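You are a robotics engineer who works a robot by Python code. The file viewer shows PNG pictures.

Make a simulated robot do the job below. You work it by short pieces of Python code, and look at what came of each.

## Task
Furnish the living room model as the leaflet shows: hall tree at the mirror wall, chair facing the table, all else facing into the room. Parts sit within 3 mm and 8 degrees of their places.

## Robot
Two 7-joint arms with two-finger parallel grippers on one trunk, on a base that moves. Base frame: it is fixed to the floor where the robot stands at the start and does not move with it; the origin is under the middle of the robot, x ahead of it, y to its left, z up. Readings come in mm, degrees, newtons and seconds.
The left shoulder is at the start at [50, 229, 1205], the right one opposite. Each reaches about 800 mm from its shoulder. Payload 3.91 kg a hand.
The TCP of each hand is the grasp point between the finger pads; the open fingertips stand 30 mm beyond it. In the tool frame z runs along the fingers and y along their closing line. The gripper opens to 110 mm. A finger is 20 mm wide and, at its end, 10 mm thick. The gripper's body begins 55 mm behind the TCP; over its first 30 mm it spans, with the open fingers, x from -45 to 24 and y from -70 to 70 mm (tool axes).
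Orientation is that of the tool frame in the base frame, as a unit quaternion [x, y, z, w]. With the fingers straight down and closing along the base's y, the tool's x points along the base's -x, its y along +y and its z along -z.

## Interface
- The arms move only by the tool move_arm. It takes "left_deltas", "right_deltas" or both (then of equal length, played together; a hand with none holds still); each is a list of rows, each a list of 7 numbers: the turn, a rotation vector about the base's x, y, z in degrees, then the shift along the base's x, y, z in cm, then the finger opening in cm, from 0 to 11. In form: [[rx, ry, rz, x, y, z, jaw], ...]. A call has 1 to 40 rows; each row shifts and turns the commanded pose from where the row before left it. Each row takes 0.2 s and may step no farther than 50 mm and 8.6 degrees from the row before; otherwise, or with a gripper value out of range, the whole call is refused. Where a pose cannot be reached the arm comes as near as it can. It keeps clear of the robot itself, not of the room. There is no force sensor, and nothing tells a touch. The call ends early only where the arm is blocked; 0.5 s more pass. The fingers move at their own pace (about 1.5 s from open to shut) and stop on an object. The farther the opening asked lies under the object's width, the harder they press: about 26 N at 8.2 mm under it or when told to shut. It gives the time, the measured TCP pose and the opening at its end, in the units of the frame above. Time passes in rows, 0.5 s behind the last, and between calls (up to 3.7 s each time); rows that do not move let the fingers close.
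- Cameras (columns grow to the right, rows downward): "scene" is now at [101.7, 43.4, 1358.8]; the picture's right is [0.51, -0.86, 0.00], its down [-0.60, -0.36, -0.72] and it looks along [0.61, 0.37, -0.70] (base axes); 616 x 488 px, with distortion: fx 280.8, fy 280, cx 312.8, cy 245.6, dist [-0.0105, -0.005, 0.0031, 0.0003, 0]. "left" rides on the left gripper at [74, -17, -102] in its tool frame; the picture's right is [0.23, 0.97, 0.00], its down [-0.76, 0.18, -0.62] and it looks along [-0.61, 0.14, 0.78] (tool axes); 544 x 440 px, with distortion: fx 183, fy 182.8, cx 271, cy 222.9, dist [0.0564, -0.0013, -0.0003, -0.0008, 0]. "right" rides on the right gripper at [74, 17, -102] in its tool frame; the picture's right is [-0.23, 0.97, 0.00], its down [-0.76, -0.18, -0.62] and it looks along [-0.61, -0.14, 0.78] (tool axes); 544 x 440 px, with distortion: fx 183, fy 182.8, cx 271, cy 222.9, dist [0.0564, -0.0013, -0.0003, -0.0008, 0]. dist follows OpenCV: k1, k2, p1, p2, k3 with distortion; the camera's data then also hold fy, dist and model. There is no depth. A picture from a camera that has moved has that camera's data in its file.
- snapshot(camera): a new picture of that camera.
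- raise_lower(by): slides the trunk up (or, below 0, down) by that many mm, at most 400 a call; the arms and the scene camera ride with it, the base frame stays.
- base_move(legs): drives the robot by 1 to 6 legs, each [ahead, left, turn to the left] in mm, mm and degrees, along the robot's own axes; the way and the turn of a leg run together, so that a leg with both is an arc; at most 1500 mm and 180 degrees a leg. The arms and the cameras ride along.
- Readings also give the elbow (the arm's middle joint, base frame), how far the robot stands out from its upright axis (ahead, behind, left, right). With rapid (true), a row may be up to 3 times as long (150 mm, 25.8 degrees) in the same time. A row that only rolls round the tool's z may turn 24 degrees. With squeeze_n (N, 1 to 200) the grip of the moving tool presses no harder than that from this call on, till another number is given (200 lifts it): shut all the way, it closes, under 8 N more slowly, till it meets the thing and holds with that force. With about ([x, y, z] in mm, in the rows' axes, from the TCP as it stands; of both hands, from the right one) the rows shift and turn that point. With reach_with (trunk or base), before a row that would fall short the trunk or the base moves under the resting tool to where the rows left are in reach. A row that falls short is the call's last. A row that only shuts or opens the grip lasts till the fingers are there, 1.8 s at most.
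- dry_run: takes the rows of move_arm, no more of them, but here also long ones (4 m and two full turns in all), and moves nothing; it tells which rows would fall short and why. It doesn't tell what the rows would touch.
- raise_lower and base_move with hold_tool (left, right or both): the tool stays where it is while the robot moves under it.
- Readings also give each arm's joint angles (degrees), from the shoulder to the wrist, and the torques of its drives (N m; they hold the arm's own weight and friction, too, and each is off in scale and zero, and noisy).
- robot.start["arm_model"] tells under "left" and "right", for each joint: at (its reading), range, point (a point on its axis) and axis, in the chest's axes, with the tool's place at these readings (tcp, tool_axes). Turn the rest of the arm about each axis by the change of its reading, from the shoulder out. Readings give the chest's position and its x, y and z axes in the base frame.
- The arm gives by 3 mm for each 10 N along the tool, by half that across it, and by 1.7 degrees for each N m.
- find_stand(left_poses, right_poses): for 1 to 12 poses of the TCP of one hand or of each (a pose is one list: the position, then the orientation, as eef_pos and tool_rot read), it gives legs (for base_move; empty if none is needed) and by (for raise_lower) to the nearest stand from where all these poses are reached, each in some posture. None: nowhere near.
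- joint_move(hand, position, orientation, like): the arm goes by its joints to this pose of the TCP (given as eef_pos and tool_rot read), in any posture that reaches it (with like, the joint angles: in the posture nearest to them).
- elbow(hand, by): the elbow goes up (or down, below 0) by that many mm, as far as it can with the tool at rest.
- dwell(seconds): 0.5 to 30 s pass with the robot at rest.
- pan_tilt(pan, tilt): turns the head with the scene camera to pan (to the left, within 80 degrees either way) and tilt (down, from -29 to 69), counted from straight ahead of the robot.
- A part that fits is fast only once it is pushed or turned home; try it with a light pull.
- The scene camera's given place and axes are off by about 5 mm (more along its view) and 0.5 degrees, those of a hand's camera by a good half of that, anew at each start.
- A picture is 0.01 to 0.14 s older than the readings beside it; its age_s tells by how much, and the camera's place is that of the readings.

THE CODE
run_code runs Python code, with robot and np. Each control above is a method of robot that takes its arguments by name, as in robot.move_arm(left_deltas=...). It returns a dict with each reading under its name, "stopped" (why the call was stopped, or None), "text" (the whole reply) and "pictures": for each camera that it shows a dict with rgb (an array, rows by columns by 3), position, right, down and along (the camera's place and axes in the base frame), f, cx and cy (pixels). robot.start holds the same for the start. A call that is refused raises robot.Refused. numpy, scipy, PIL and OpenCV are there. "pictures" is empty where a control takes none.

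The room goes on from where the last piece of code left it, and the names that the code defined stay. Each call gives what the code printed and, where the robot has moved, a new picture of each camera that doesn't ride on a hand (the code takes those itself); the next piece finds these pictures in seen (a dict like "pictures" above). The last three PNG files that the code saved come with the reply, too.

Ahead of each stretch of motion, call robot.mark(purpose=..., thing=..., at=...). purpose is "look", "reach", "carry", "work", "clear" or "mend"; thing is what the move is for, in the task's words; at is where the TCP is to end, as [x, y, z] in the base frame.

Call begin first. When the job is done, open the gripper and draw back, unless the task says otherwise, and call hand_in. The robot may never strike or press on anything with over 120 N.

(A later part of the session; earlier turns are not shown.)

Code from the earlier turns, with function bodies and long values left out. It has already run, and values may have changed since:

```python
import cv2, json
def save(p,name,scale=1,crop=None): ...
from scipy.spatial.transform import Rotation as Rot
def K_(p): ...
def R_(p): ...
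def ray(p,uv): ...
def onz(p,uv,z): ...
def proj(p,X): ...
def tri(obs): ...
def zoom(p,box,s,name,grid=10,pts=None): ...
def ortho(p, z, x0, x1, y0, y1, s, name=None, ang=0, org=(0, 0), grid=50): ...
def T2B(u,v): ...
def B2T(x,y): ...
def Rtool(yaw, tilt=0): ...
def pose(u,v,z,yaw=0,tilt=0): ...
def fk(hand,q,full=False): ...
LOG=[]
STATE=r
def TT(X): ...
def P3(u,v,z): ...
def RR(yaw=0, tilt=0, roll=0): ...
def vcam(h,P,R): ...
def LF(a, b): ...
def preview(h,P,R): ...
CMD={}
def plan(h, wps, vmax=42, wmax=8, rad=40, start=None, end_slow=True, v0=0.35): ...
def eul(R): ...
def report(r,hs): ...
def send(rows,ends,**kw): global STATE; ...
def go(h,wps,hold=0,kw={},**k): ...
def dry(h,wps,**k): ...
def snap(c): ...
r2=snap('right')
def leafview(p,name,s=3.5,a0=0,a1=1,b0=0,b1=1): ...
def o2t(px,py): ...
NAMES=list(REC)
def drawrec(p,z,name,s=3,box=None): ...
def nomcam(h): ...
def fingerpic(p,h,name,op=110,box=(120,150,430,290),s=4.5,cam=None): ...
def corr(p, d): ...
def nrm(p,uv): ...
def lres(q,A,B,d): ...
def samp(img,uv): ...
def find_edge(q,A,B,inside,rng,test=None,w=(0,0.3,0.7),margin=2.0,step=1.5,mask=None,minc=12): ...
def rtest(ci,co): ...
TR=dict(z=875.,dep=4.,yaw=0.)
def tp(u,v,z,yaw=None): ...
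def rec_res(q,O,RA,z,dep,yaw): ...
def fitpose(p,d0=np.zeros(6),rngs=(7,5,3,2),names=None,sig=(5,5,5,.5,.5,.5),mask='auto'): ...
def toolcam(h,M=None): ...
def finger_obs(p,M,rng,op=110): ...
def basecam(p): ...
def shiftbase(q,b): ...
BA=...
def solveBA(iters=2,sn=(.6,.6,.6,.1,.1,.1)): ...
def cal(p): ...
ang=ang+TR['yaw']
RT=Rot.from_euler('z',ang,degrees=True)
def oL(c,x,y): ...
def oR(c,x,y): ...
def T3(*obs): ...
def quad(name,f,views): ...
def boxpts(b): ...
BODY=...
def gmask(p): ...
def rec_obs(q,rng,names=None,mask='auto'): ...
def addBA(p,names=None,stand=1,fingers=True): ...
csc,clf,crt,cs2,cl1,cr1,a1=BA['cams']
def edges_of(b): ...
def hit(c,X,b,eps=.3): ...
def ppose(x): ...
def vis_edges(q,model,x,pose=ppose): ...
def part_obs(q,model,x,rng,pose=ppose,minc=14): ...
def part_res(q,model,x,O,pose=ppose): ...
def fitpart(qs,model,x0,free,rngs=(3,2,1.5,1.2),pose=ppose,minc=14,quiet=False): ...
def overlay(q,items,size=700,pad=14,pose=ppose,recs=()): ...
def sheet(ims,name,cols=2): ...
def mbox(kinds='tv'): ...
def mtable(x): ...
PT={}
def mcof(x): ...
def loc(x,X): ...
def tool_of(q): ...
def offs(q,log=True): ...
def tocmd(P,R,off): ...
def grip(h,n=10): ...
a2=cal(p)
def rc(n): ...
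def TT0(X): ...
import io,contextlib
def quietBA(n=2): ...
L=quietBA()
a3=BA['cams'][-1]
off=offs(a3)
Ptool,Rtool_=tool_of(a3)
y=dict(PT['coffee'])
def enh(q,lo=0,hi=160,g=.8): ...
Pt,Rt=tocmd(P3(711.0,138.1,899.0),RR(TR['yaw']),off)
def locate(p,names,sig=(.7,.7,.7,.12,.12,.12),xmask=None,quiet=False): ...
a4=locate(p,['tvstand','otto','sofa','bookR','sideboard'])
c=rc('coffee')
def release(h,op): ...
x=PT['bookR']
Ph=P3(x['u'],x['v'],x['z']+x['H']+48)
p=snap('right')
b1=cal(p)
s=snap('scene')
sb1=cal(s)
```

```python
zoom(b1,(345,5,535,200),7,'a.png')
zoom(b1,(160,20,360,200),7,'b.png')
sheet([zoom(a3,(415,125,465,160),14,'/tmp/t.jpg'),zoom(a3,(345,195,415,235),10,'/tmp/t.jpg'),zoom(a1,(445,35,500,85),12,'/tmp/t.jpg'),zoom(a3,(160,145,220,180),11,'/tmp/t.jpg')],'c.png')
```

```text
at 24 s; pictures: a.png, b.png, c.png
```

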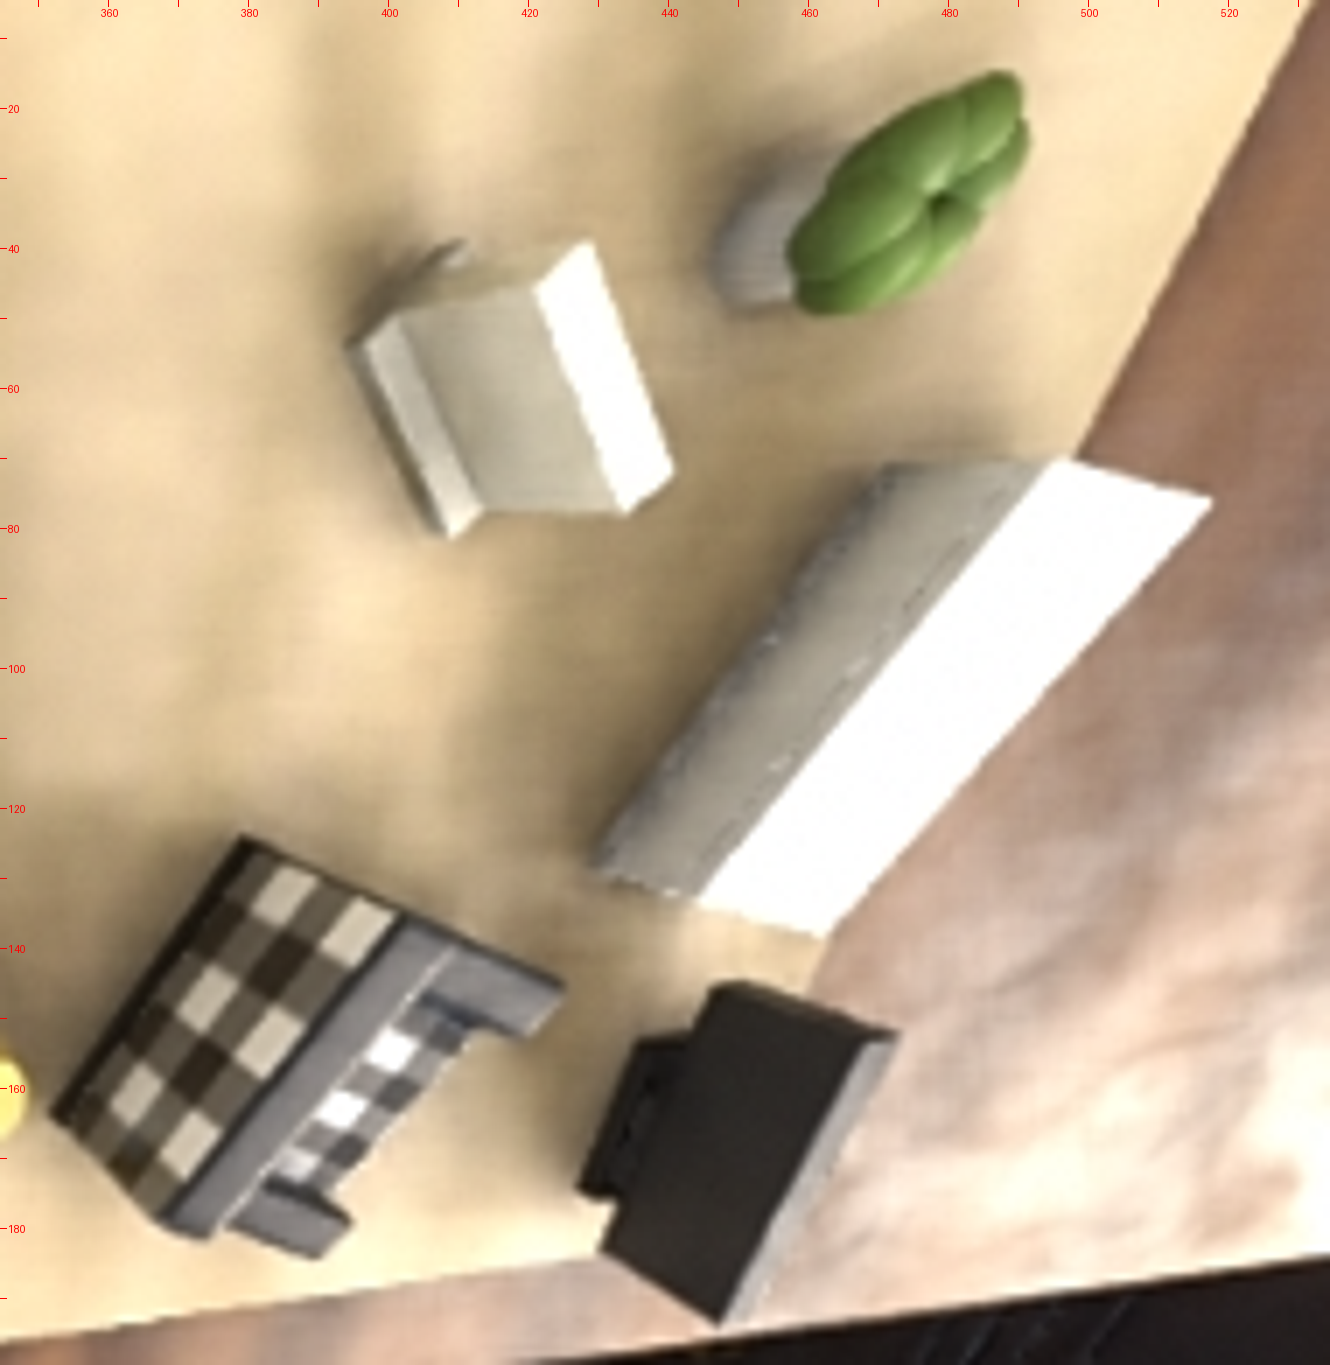

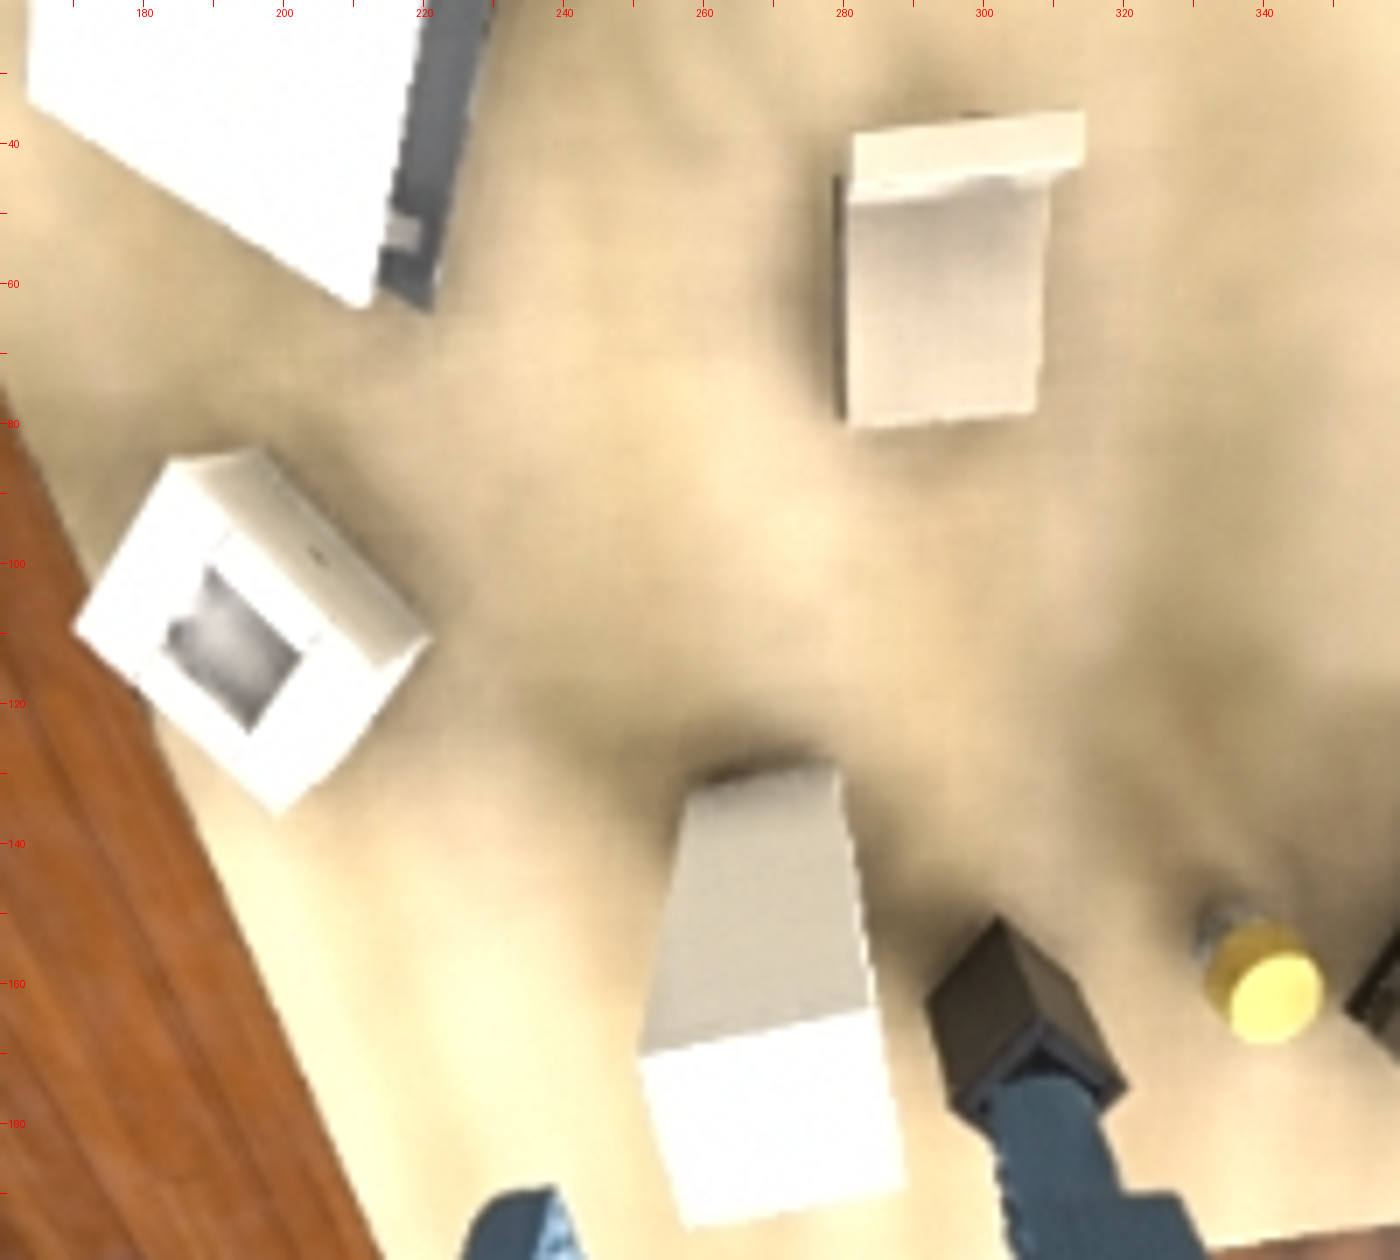

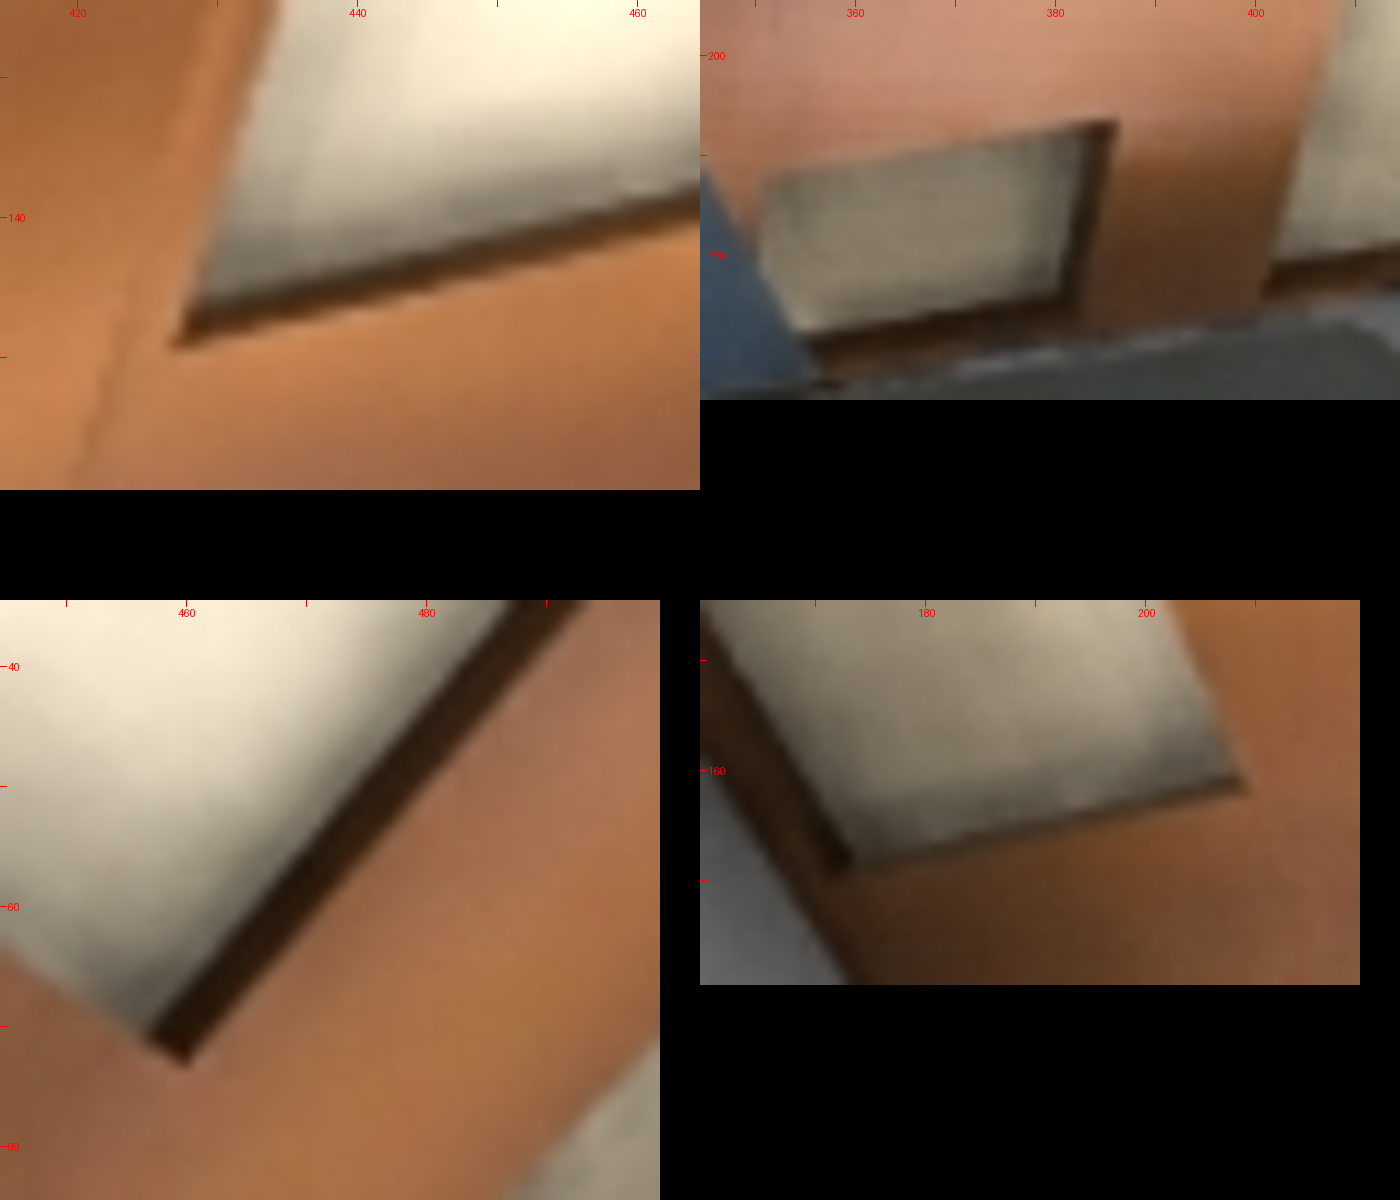

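```python
csc,clf,crt,cs2,cl1,cr1,a1,a3=BA['cams']
for q,top,bot in [(a1,(460.2,73.6),(456.6,71)),(a1,(493,34.7),(487.3,34.7)),(a3,(450,143.7),(450,141.2))]:
    X=TT0(onz(q,[top],TR['z'])[0]);print(X.round(1),[ (TT0(onz(q,[bot],TR['z']-d)[0])[0]-X[0]).round(2) for d in (3,4,5,6)])
X=TT0(onz(a3,[(384.6,214)],TR['z'])[0]);print(X.round(1),[ (TT0(onz(a3,[(381.7,214.4)],TR['z']-d)[0])[1]-X[1]).round(2) for d in (3,4,5,6)])
T3((b1,(379,123.8)),(cr1,(125.9,224)),(cs2,(480.5,255.9)),(csc,(453.9,237.6)))
T3((b1,(351.5,163)),(cr1,(102.4,219.8)))
T3((b1,(302,150.3)),(cr1,(88.1,194.1)))
T3((b1,(291.5,162.5)),(cr1,(76.4,189.5)))
T3((a1,(181.8,153.4)),(cr1,(138.2,144)),(csc,(379.4,273.7)),(cs2,(431.6,322.7)))
T3((a1,(130,192)),(cr1,(90.4,127.6)),(csc,(406.5,294.6)),(cs2,(472.7,343.8)))
T3((a1,(211.5,185.6)),(cr1,(139.5,162.2)))
offs(b1)
```

```text
[732.  109.3 867.2] [np.float64(-1.39), np.float64(-0.7), np.float64(-0.01), np.float64(0.69)]
[731.6 127.1 867.2] [np.float64(-0.97), np.float64(-0.28), np.float64(0.41), np.float64(1.1)]
[708.  271.6 867.2] [np.float64(-0.47), np.float64(0.02), np.float64(0.5), np.float64(0.98)]
[765.  237.4 867.2] [np.float64(-0.93), np.float64(-0.38), np.float64(0.16), np.float64(0.7)]
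   [ 732.9 -202.5  853.3] 1.1
   [ 705.  -250.8  851.7] 1.2
   [ 631.1 -218.2  852.7] 0.9
   [ 614.6 -233.6  852.3] 1.1
   [558.8 -24.9 850.9] 0.4
   [513.3 -88.4 852.6] 0.5
   [591.3 -46.1 853.2] 0.1
true [ 587.2 -199.8 1027.4] [-86.21  -0.1    0.17] true-cmd [-0.52 -2.3  -0.37] [ 0.11 -0.16  0.36]
at 24 s; pictures: none, as the robot has not moved
```

```python
ZM=852.
x=dict(PT['bookR'],z=ZM,H=128,D=23.3,W=29.3)
x1=fitpart([b1],mbox('Tvb'),x,dict(u=3,v=3,yaw=3,D=1,W=1,H=2),minc=8)
x2=fitpart([b1,csc,cs2,cr1],mbox('Tvb'),x,dict(u=3,v=3,yaw=3,D=1,W=1,H=2),minc=8)
sheet([overlay(b1,[(mbox('Tvb'),x1)]),overlay(b1,[(mbox('Tvb'),x2)])],'a.png')
for q in ([78.2,15.9,-92.5,66.7,-98.0,80.3,-129.5],[78.3,15.6,-92.6,66.6,-98.1,80.3,-129.3],[79.2,16.3,-92.4,68.2,-98.0,81.1,-128.5],[75.4,44.1,-93.1,93.5,-101.5,77.6,-75.9],[78.9,45.6,-90.3,95.9,-98.6,82.7,-76.5]): print(fk('right',q)[0].round(1))
```

```text
{'u': (586.4, 0.1), 'v': (-197.2, 0.3), 'yaw': (-87.5, 0.5), 'D': (24.7, 0.3), 'W': (30.2, 0.2), 'H': (127.9, 0.7)} [(147, 0.13)]
{'u': (586.6, 0.1), 'v': (-196.8, 0.1), 'yaw': (-87.5, 0.4), 'D': (24.6, 0.2), 'W': (30.1, 0.2), 'H': (128.5, 0.2)} [(146, 0.18), (82, 0.15), (90, 0.37), (77, 0.83)]
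[ 544.7  -74.6 -306.3]
[ 544.9  -72.7 -305.9]
[ 543.7  -73.8 -296.4]
[ 477.7 -216.1 -319.4]
[ 479.5 -218.6 -276. ]
at 24 s; pictures: a.png
```

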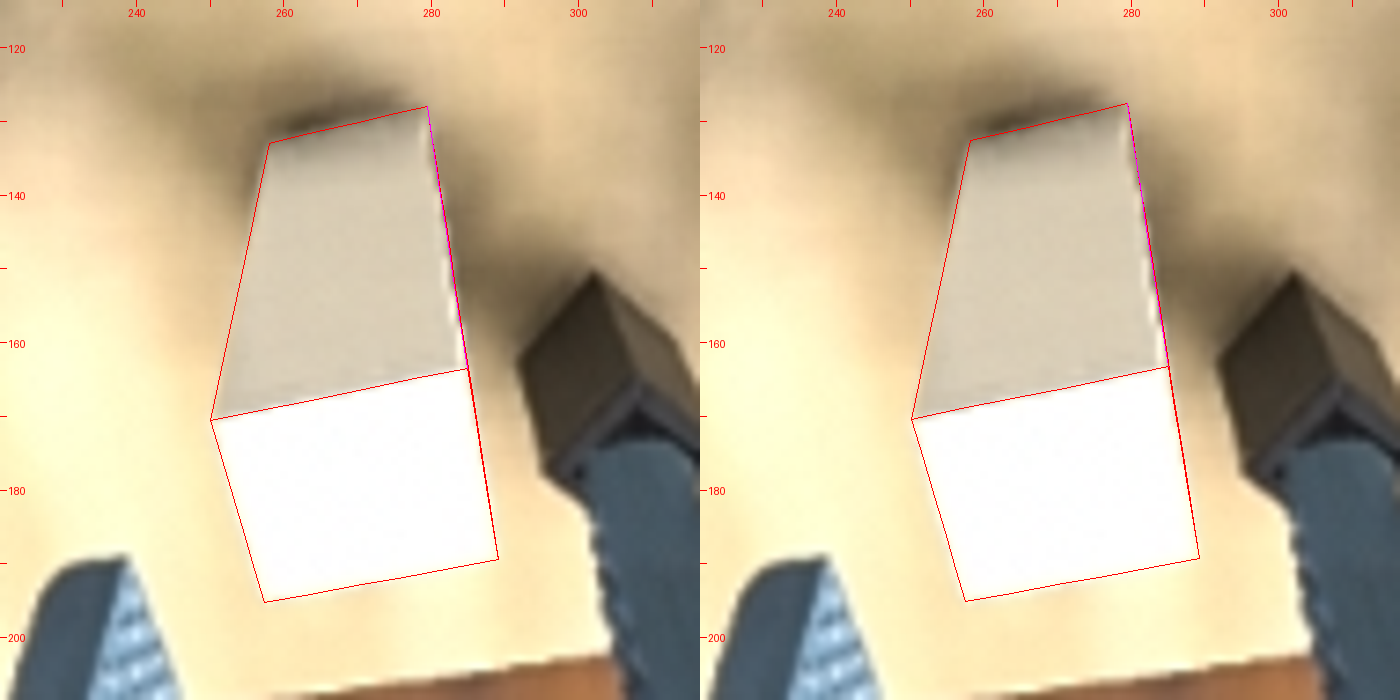

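```python
x=dict(x1,D=24,W=29.6);PT['bookR']=x
off=offs(b1,False)
Pg,Rg=tocmd(P3(x['u'],x['v'],955),RR(x['yaw']),off)
robot.mark(purpose="reach",thing="bookcase",at=list(Pg))
go('right',[(Pg+[0,0,45],Rg,44),(Pg,Rg,44)],vmax=30)
grip('right',14)
p=snap('right');b2=cal(p);offs(b2,False)
sheet([overlay(b2,[(mbox('Tvb'),x)],900)],'a.png')
```

```text
true [ 587.2 -199.8 1027.4] [-86.21  -0.1    0.17] true-cmd [-0.52 -2.3  -0.37] [ 0.11 -0.16  0.36]
right cmd [ 586.9 -194.9  955.4] [-87.86   0.11  -0.16] | got [ 585.7 -196.8  956. ] [-8.778e+01 -1.600e-01  2.000e-02] open 44.1 q [79.8, 74.5, -88.5, 99.8, -94.0, 82.3, -67.9]
t 25.7 chest z 1204.9 stopped: None
right cmd [ 586.9 -194.9  955.4] [-87.86   0.11  -0.16] | got [ 585.7 -196.7  956. ] [-8.778e+01 -1.600e-01  2.000e-02] open 29.7 q [79.8, 74.5, -88.5, 99.8, -94.0, 82.3, -67.9]
t 26.9 chest z 1204.9 stopped: None
true [ 586.  -196.9  956.4] [-87.77  -0.18  -0.  ] true-cmd [-0.91 -1.97  1.  ] [ 0.29 -0.15  0.09]
at 27 s; pictures: scene, a.png
```

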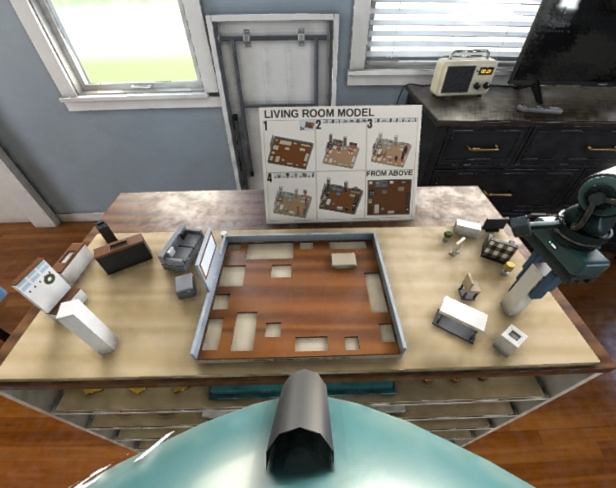

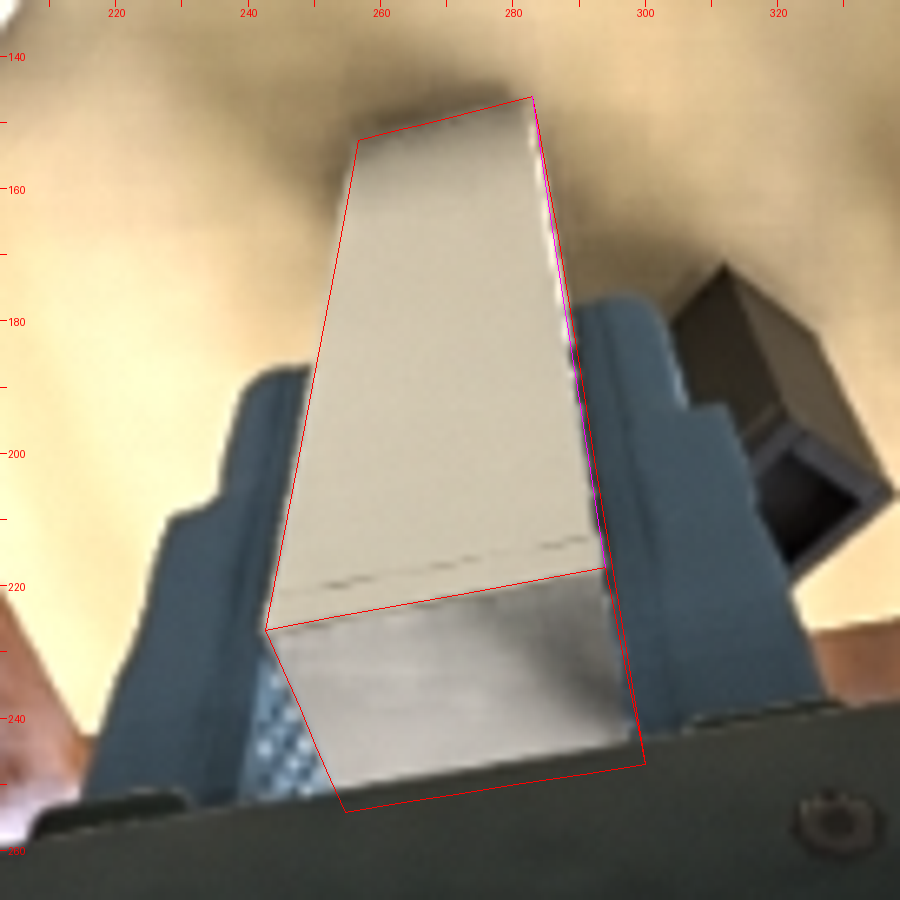

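```python
def heading(st=None):
    a=(st or STATE)['chest axes'][0];return np.degrees(np.arctan2(a[1],a[0]))
def base_to(u,v,hd,**kw):
    global STATE
    s0=STATE;c0=np.r_[s0['chest position'][:2],0];h0=heading(s0)
    D=P3(u,v,0)-c0;th=hd+ang-h0;m=np.radians(h0+th/2);k=np.sinc(np.radians(th/2)/np.pi)
    leg=[float((D[0]*np.cos(m)+D[1]*np.sin(m))/k),float((-D[0]*np.sin(m)+D[1]*np.cos(m))/k),float(th)]
    r=robot.base_move(legs=[leg],**kw);STATE=r
    c1=np.r_[r['chest position'][:2],0];dR=Rot.from_euler('z',heading(r)-h0,degrees=True)
    for h in CMD: CMD[h]=[c1+dR.apply(CMD[h][0]-c0),dR*CMD[h][1],CMD[h][2]]
    print('leg',np.round(leg,1),'base',TT(c1),round(heading(r)-ang,2));report(r,CMD.keys());return r
c=rc('bookR')
robot.mark(purpose="carry",thing="bookcase",at=list(P3(c[0],c[1],967)))
go('right',[(CMD['right'][0]+[0,0,90],None,0)])
base_to(165,145,25)
STATE=robot.pan_tilt(pan=-16,tilt=45)
```

```text
right cmd [ 586.9 -194.9 1045.4] [-87.86   0.11  -0.16] | got [ 586.2 -196.5 1046. ] [-8.778e+01 -3.200e-01  5.000e-02] open 29.7 q [89.1, 75.1, -83.8, 100.8, -89.1, 95.3, -67.7]
t 28.3 chest z 1207.1 stopped: None
leg [-19.2 -77.7  26.2] base [164.1 145.1   0. ] 25.1
left cmd [ 253.3  629.3 1138.7] [25. -0.  0.] | got [ 251.6  629.2 1138.3] [25.16  0.11 -0.04] open 109.8 q [30.7, 113.3, -17.6, 125.6, 114.8, -90.2, 26.0]
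right cmd [ 725.7  -44.6 1045.4] [-61.52   0.11  -0.16] | got [ 725.1  -45.8 1045.8] [-6.134e+01 -1.100e-01 -4.000e-02] open 29.7 q [89.1, 75.1, -83.8, 100.8, -89.1, 95.2, -67.7]
t 30.2 chest z 1207.0 stopped: None
at 31 s; pictures: scene
```

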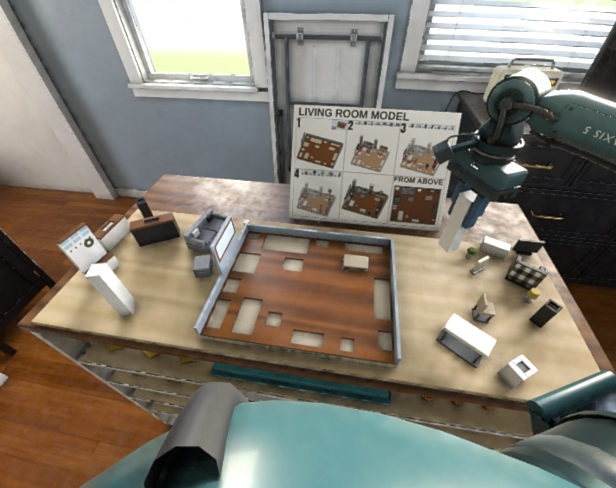

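```python
p=snap('right');s=snap('scene');b3=cal(p);s3=cal(s)
zoom(p,(20,0,544,280),3,'a.png',grid=20)
zoom(s,(430,215,580,400),7,'b.png')
c=rc('bookR')
dry('right',[(P3(c[0],c[1],1030),RR(-178),0),(P3(c[0],c[1],967),RR(-180),0)])
```

```text
19 every row is in reach
at 31 s; pictures: scene, a.png, b.png
```

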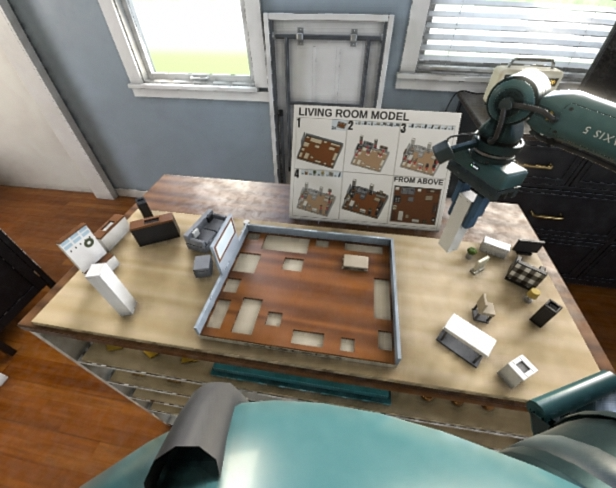

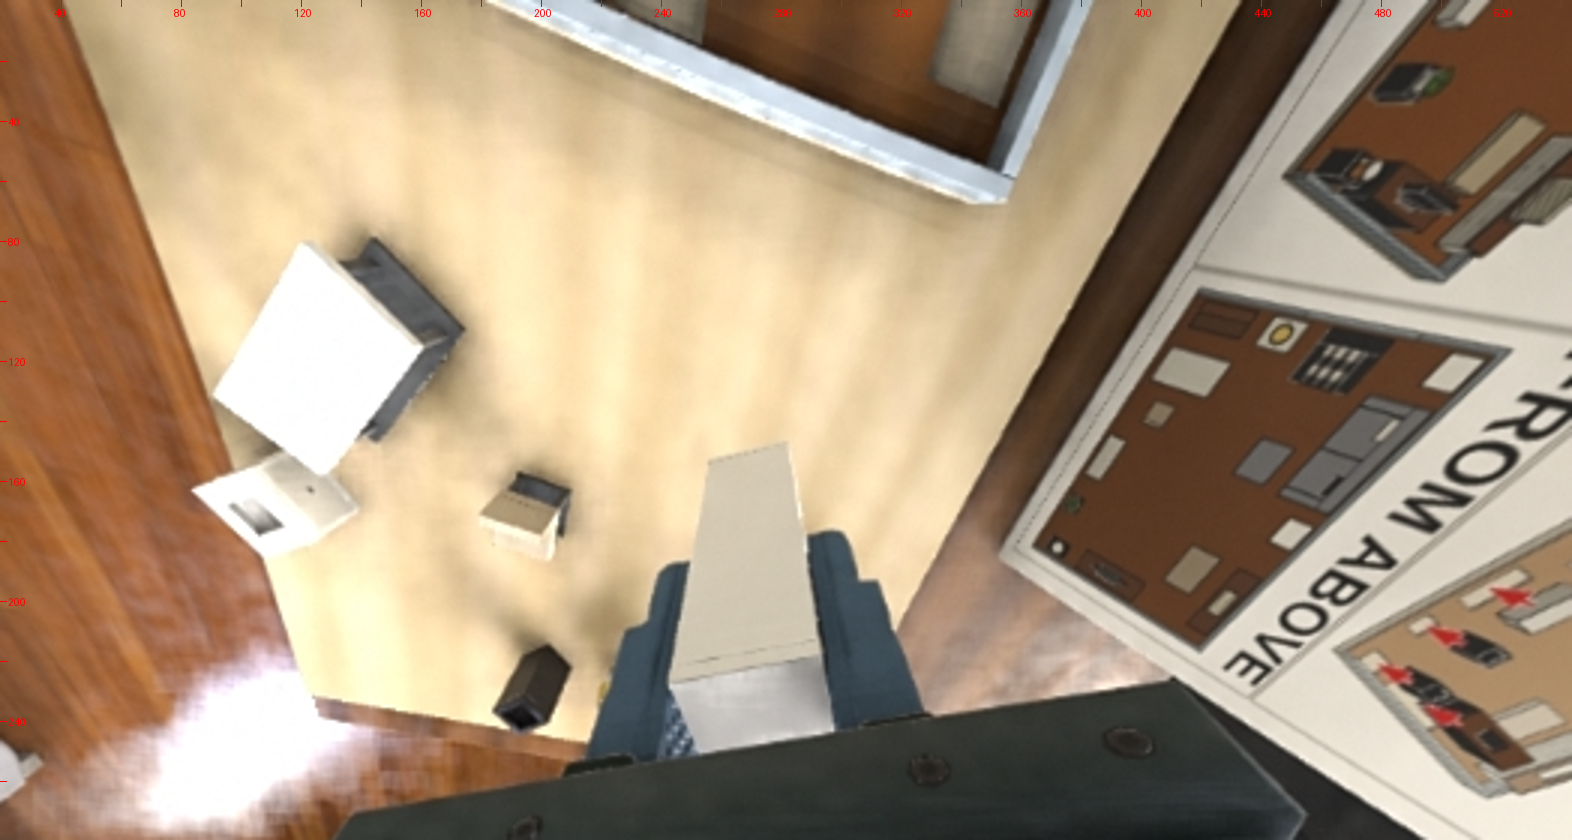

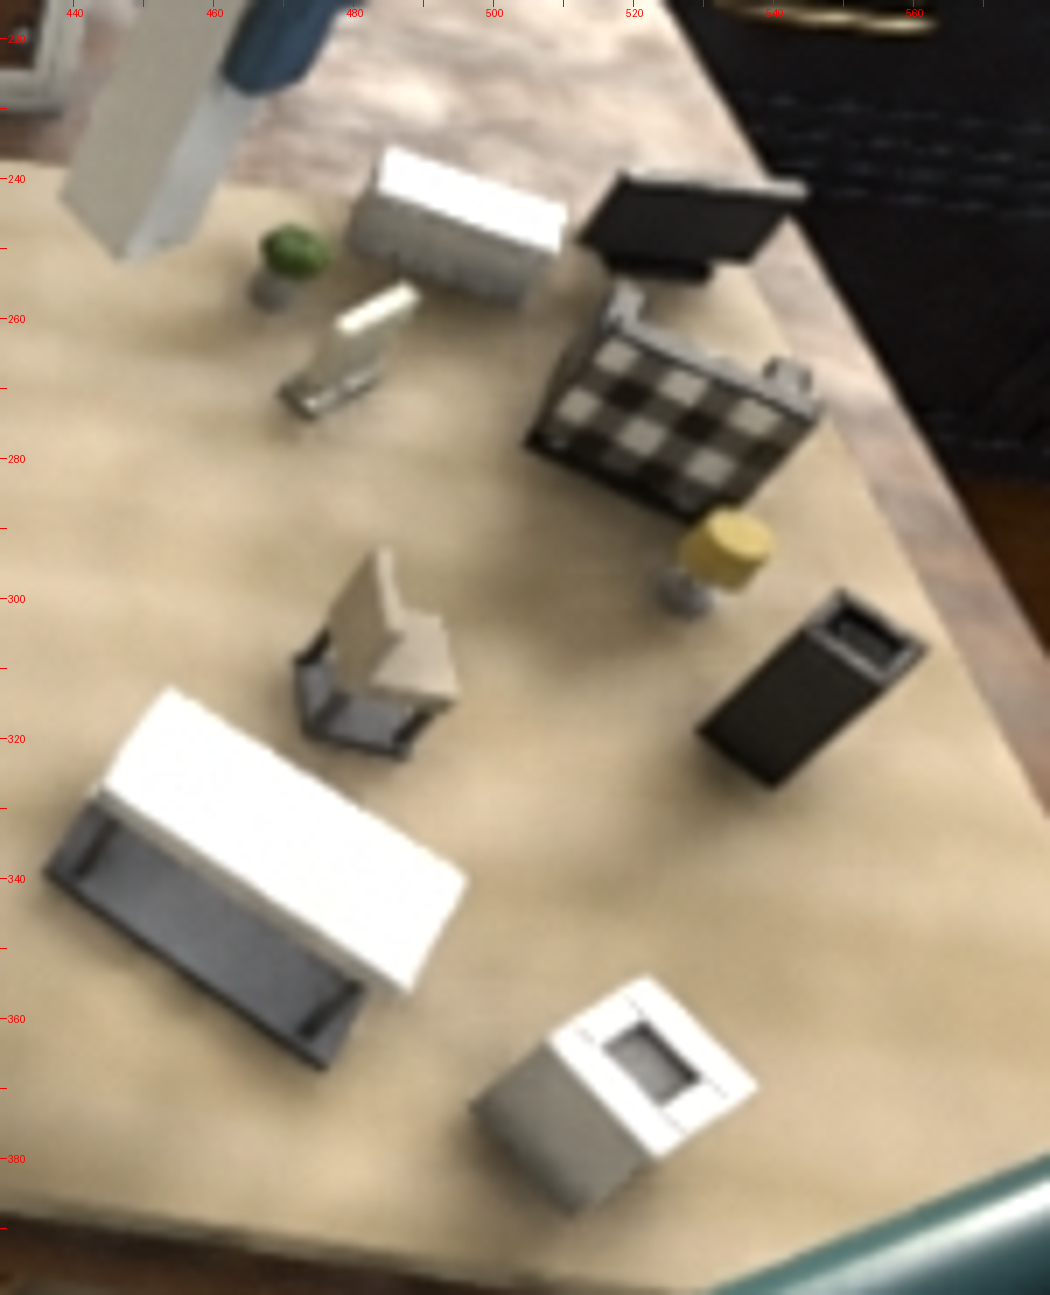

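```python
off=(RT.apply([-.6,-1.3,.5]),Rot.identity())
Pt,Rt=tocmd(P3(c[0],c[1],896+104),RR(-180+TR['yaw']),off)
go('right',[(Pt+[0,0,28],Rt,0),(Pt,Rt,0)],rad=25)
p=snap('right');s=snap('scene');b4=cal(p);s4=cal(s)
zoom(p,(20,0,544,280),3,'a.png',grid=20)
zoom(s,(280,150,400,290),8,'b.png')
```

```text
right cmd [769.2 223.  999.5] [-179.9   -0.     0. ] | got [768.6 220.9 999. ] [-1.7979e+02 -8.0000e-02  2.4000e-01] open 29.7 q [85.7, 28.1, -85.6, 66.9, -94.8, 90.8, 63.6]
t 35.4 chest z 1206.8 stopped: None
at 35 s; pictures: scene, a.png, b.png
```

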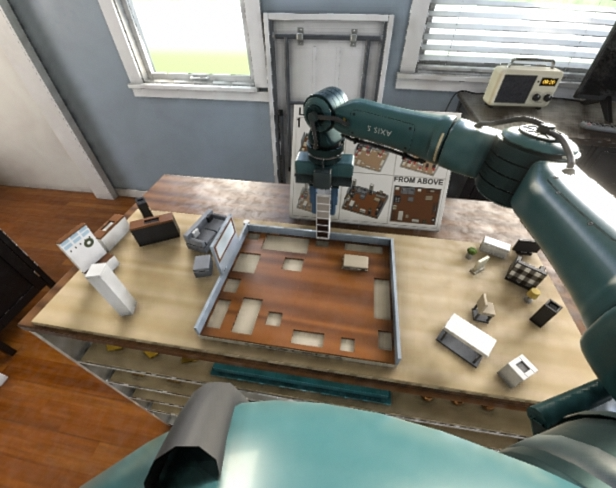

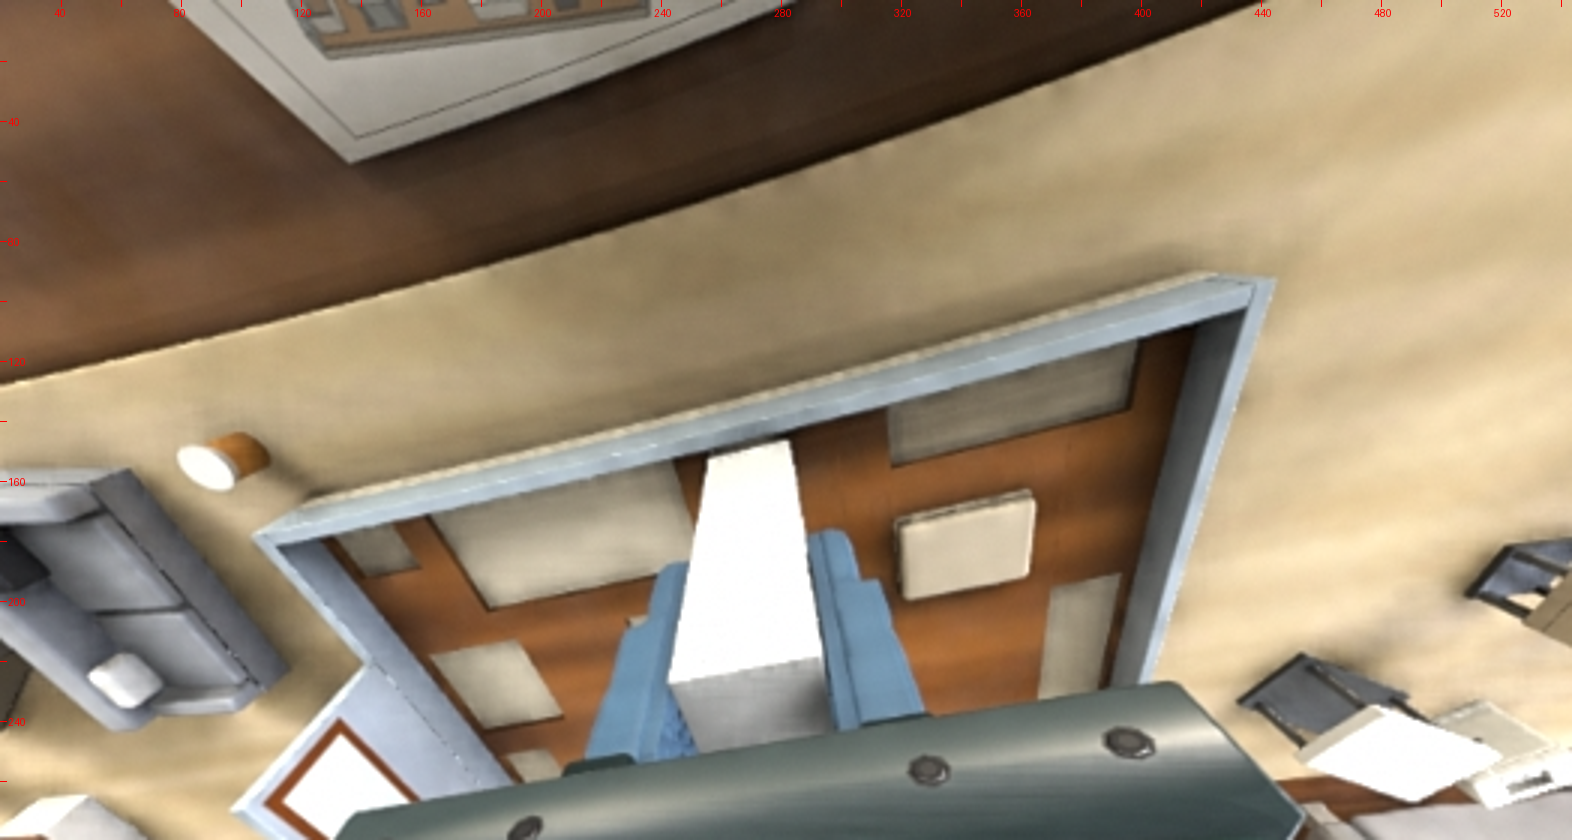

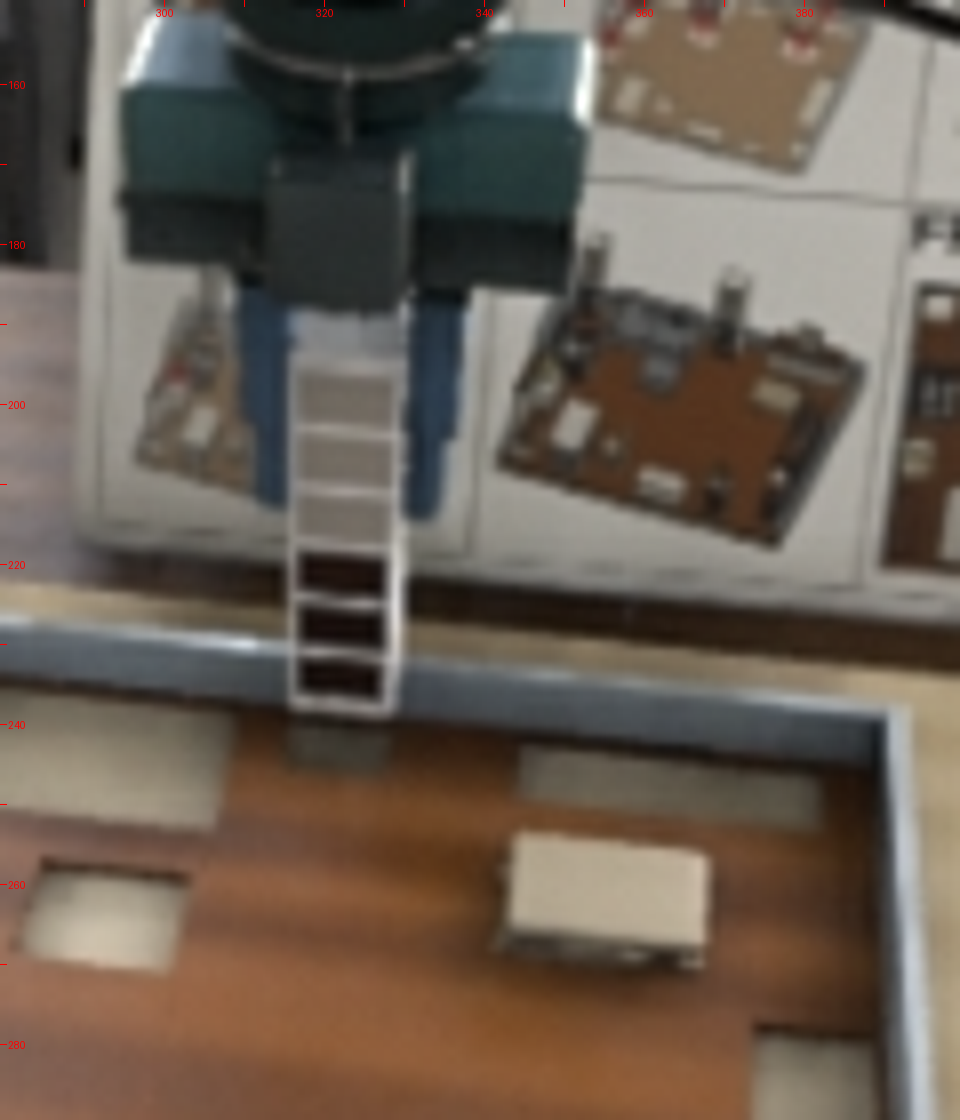

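```python
addBA(p,['tvstand','sofa','bookL','sideboard','arm','side'],fingers=False)
addBA(LOG[s3['id']],[n for n in NAMES if n!='coffee'])
L=quietBA();print('\n'.join(L[-18:]))
b4,s3=BA['cams'][-2:];off=offs(b4)
Pq,Rq=tool_of(b4);c=TT0(Pq)
m=np.zeros((440,544),np.uint8);cv2.fillPoly(m,[np.array(BODY['right'])],1);b4['mask']=m
x=fitpart([b4],mbox('Tvb'),dict(PT['bookR'],u=c[0],v=c[1],z=c[2]-104,yaw=180.2,rx=0,ry=0),dict(u=1,v=1,yaw=1,z=.7,rx=.5,ry=.5,W=.5))
c=rc('coffee');y=dict(PT['coffee'],u=c[0],v=c[1],z=c[2],yaw=0,H=12.5)
sheet([overlay(b4,[(mbox('Tvb'),x)],800),overlay(b4,[(mcof,y)],800,recs=['coffee']),overlay(b4,[(mbox(''),dict(y,H=0.01,D=.1,W=.1))],800,pad=36),overlay(s3,[(mcof,y)],800,recs=['coffee'])],'a.png');print(rc('bookR'))
```

```text
pre [-0.53 -2.34 -1.86 -0.06  0.19  0.1 ] 258 0.15
pre [ 0.51 -0.74 -0.38 -0.06 -0.01  0.  ] 512 0.11
left [1.09 0.21 5.49 0.15 0.17 0.02]
right [-0.31  1.4  -0.99 -0.3  -0.01 -0.12]
scene [ 4.51 -2.13  1.56 -0.43  0.05  0.3 ]
b [ 0.34  0.43 -0.04] {'z': np.float64(867.8199661069009), 'dep': np.float64(4.49710716797496), 'yaw': np.float64(0.16086232782834436)}
scene 16 [ 0.08 -0.13 -0.09 -0.02  0.01  0.  ] 509 0.1
right 17 [ 0.07 -0.57 -0.97  0.06  0.05  0.03] 257 0.1
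scene 16 [ 0.08 -0.13 -0.09 -0.02  0.01  0.  ] 509 0.1
bookL [754.9 779.8 382.9 413.8] c 767.3 398.3 size 24.9 31.0
sofa [726.  780.7 254.1 366.8] c 753.3 310.5 size 54.7 112.7
bookR [754.9 780.2 206.  237.3] c 767.5 221.7 size 25.3 31.3
sideboard [752.5 780.3  74.5 165.6] c 766.4 120.1 size 27.7 91.2
coffee [691.1 730.1 109.5 166.6] c 710.6 138.1 size 39.0 57.1
otto [670.3 707.3 257.3 302.3] c 688.8 279.8 size 37.0 44.9
arm [649.6 708.  360.9 414. ] c 678.8 387.5 size 58.4 53.1
side [593.1 629.5 384.4 414. ] c 611.3 399.2 size 36.5 29.6
hall [509.3 573.5 385.9 414.6] c 541.4 400.2 size 64.2 28.7
table [506.1 584.4 321.7 362.5] c 545.3 342.1 size 78.3 40.9
chair [530.9 559.3 273.6 302.7] c 545.1 288.1 size 28.5 29.0
bench [501.8 528.4 187.6 245.7] c 515.1 216.6 size 26.6 58.1
pstand [501.7 526.1 131.  154.8] c 513.9 142.9 size 24.4 23.8
endt [514.9 551.6  61.2  86.1] c 533.2 73.7 size 36.7 24.9
tvstand [576.5 677.4  61.4  94.7] c 626.9 78.0 size 100.9 33.3

true [769.4 220.5 998.6] [-179.75   -0.2     0.31] true-cmd [ 0.22 -2.52 -0.86] [-0.31 -0.21  0.15]
{'u': (769.9, 0.2), 'v': (220.4, 0.2), 'yaw': (180.1, 0.4), 'z': (894.7, 0.6), 'rx': (-0.1, 0.1), 'ry': (0.4, 0.1), 'W': (29.9, 0.2)} [(128, 0.15)]
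[767.60116375 222.03068366 863.32285894]
at 35 s; pictures: a.png
```

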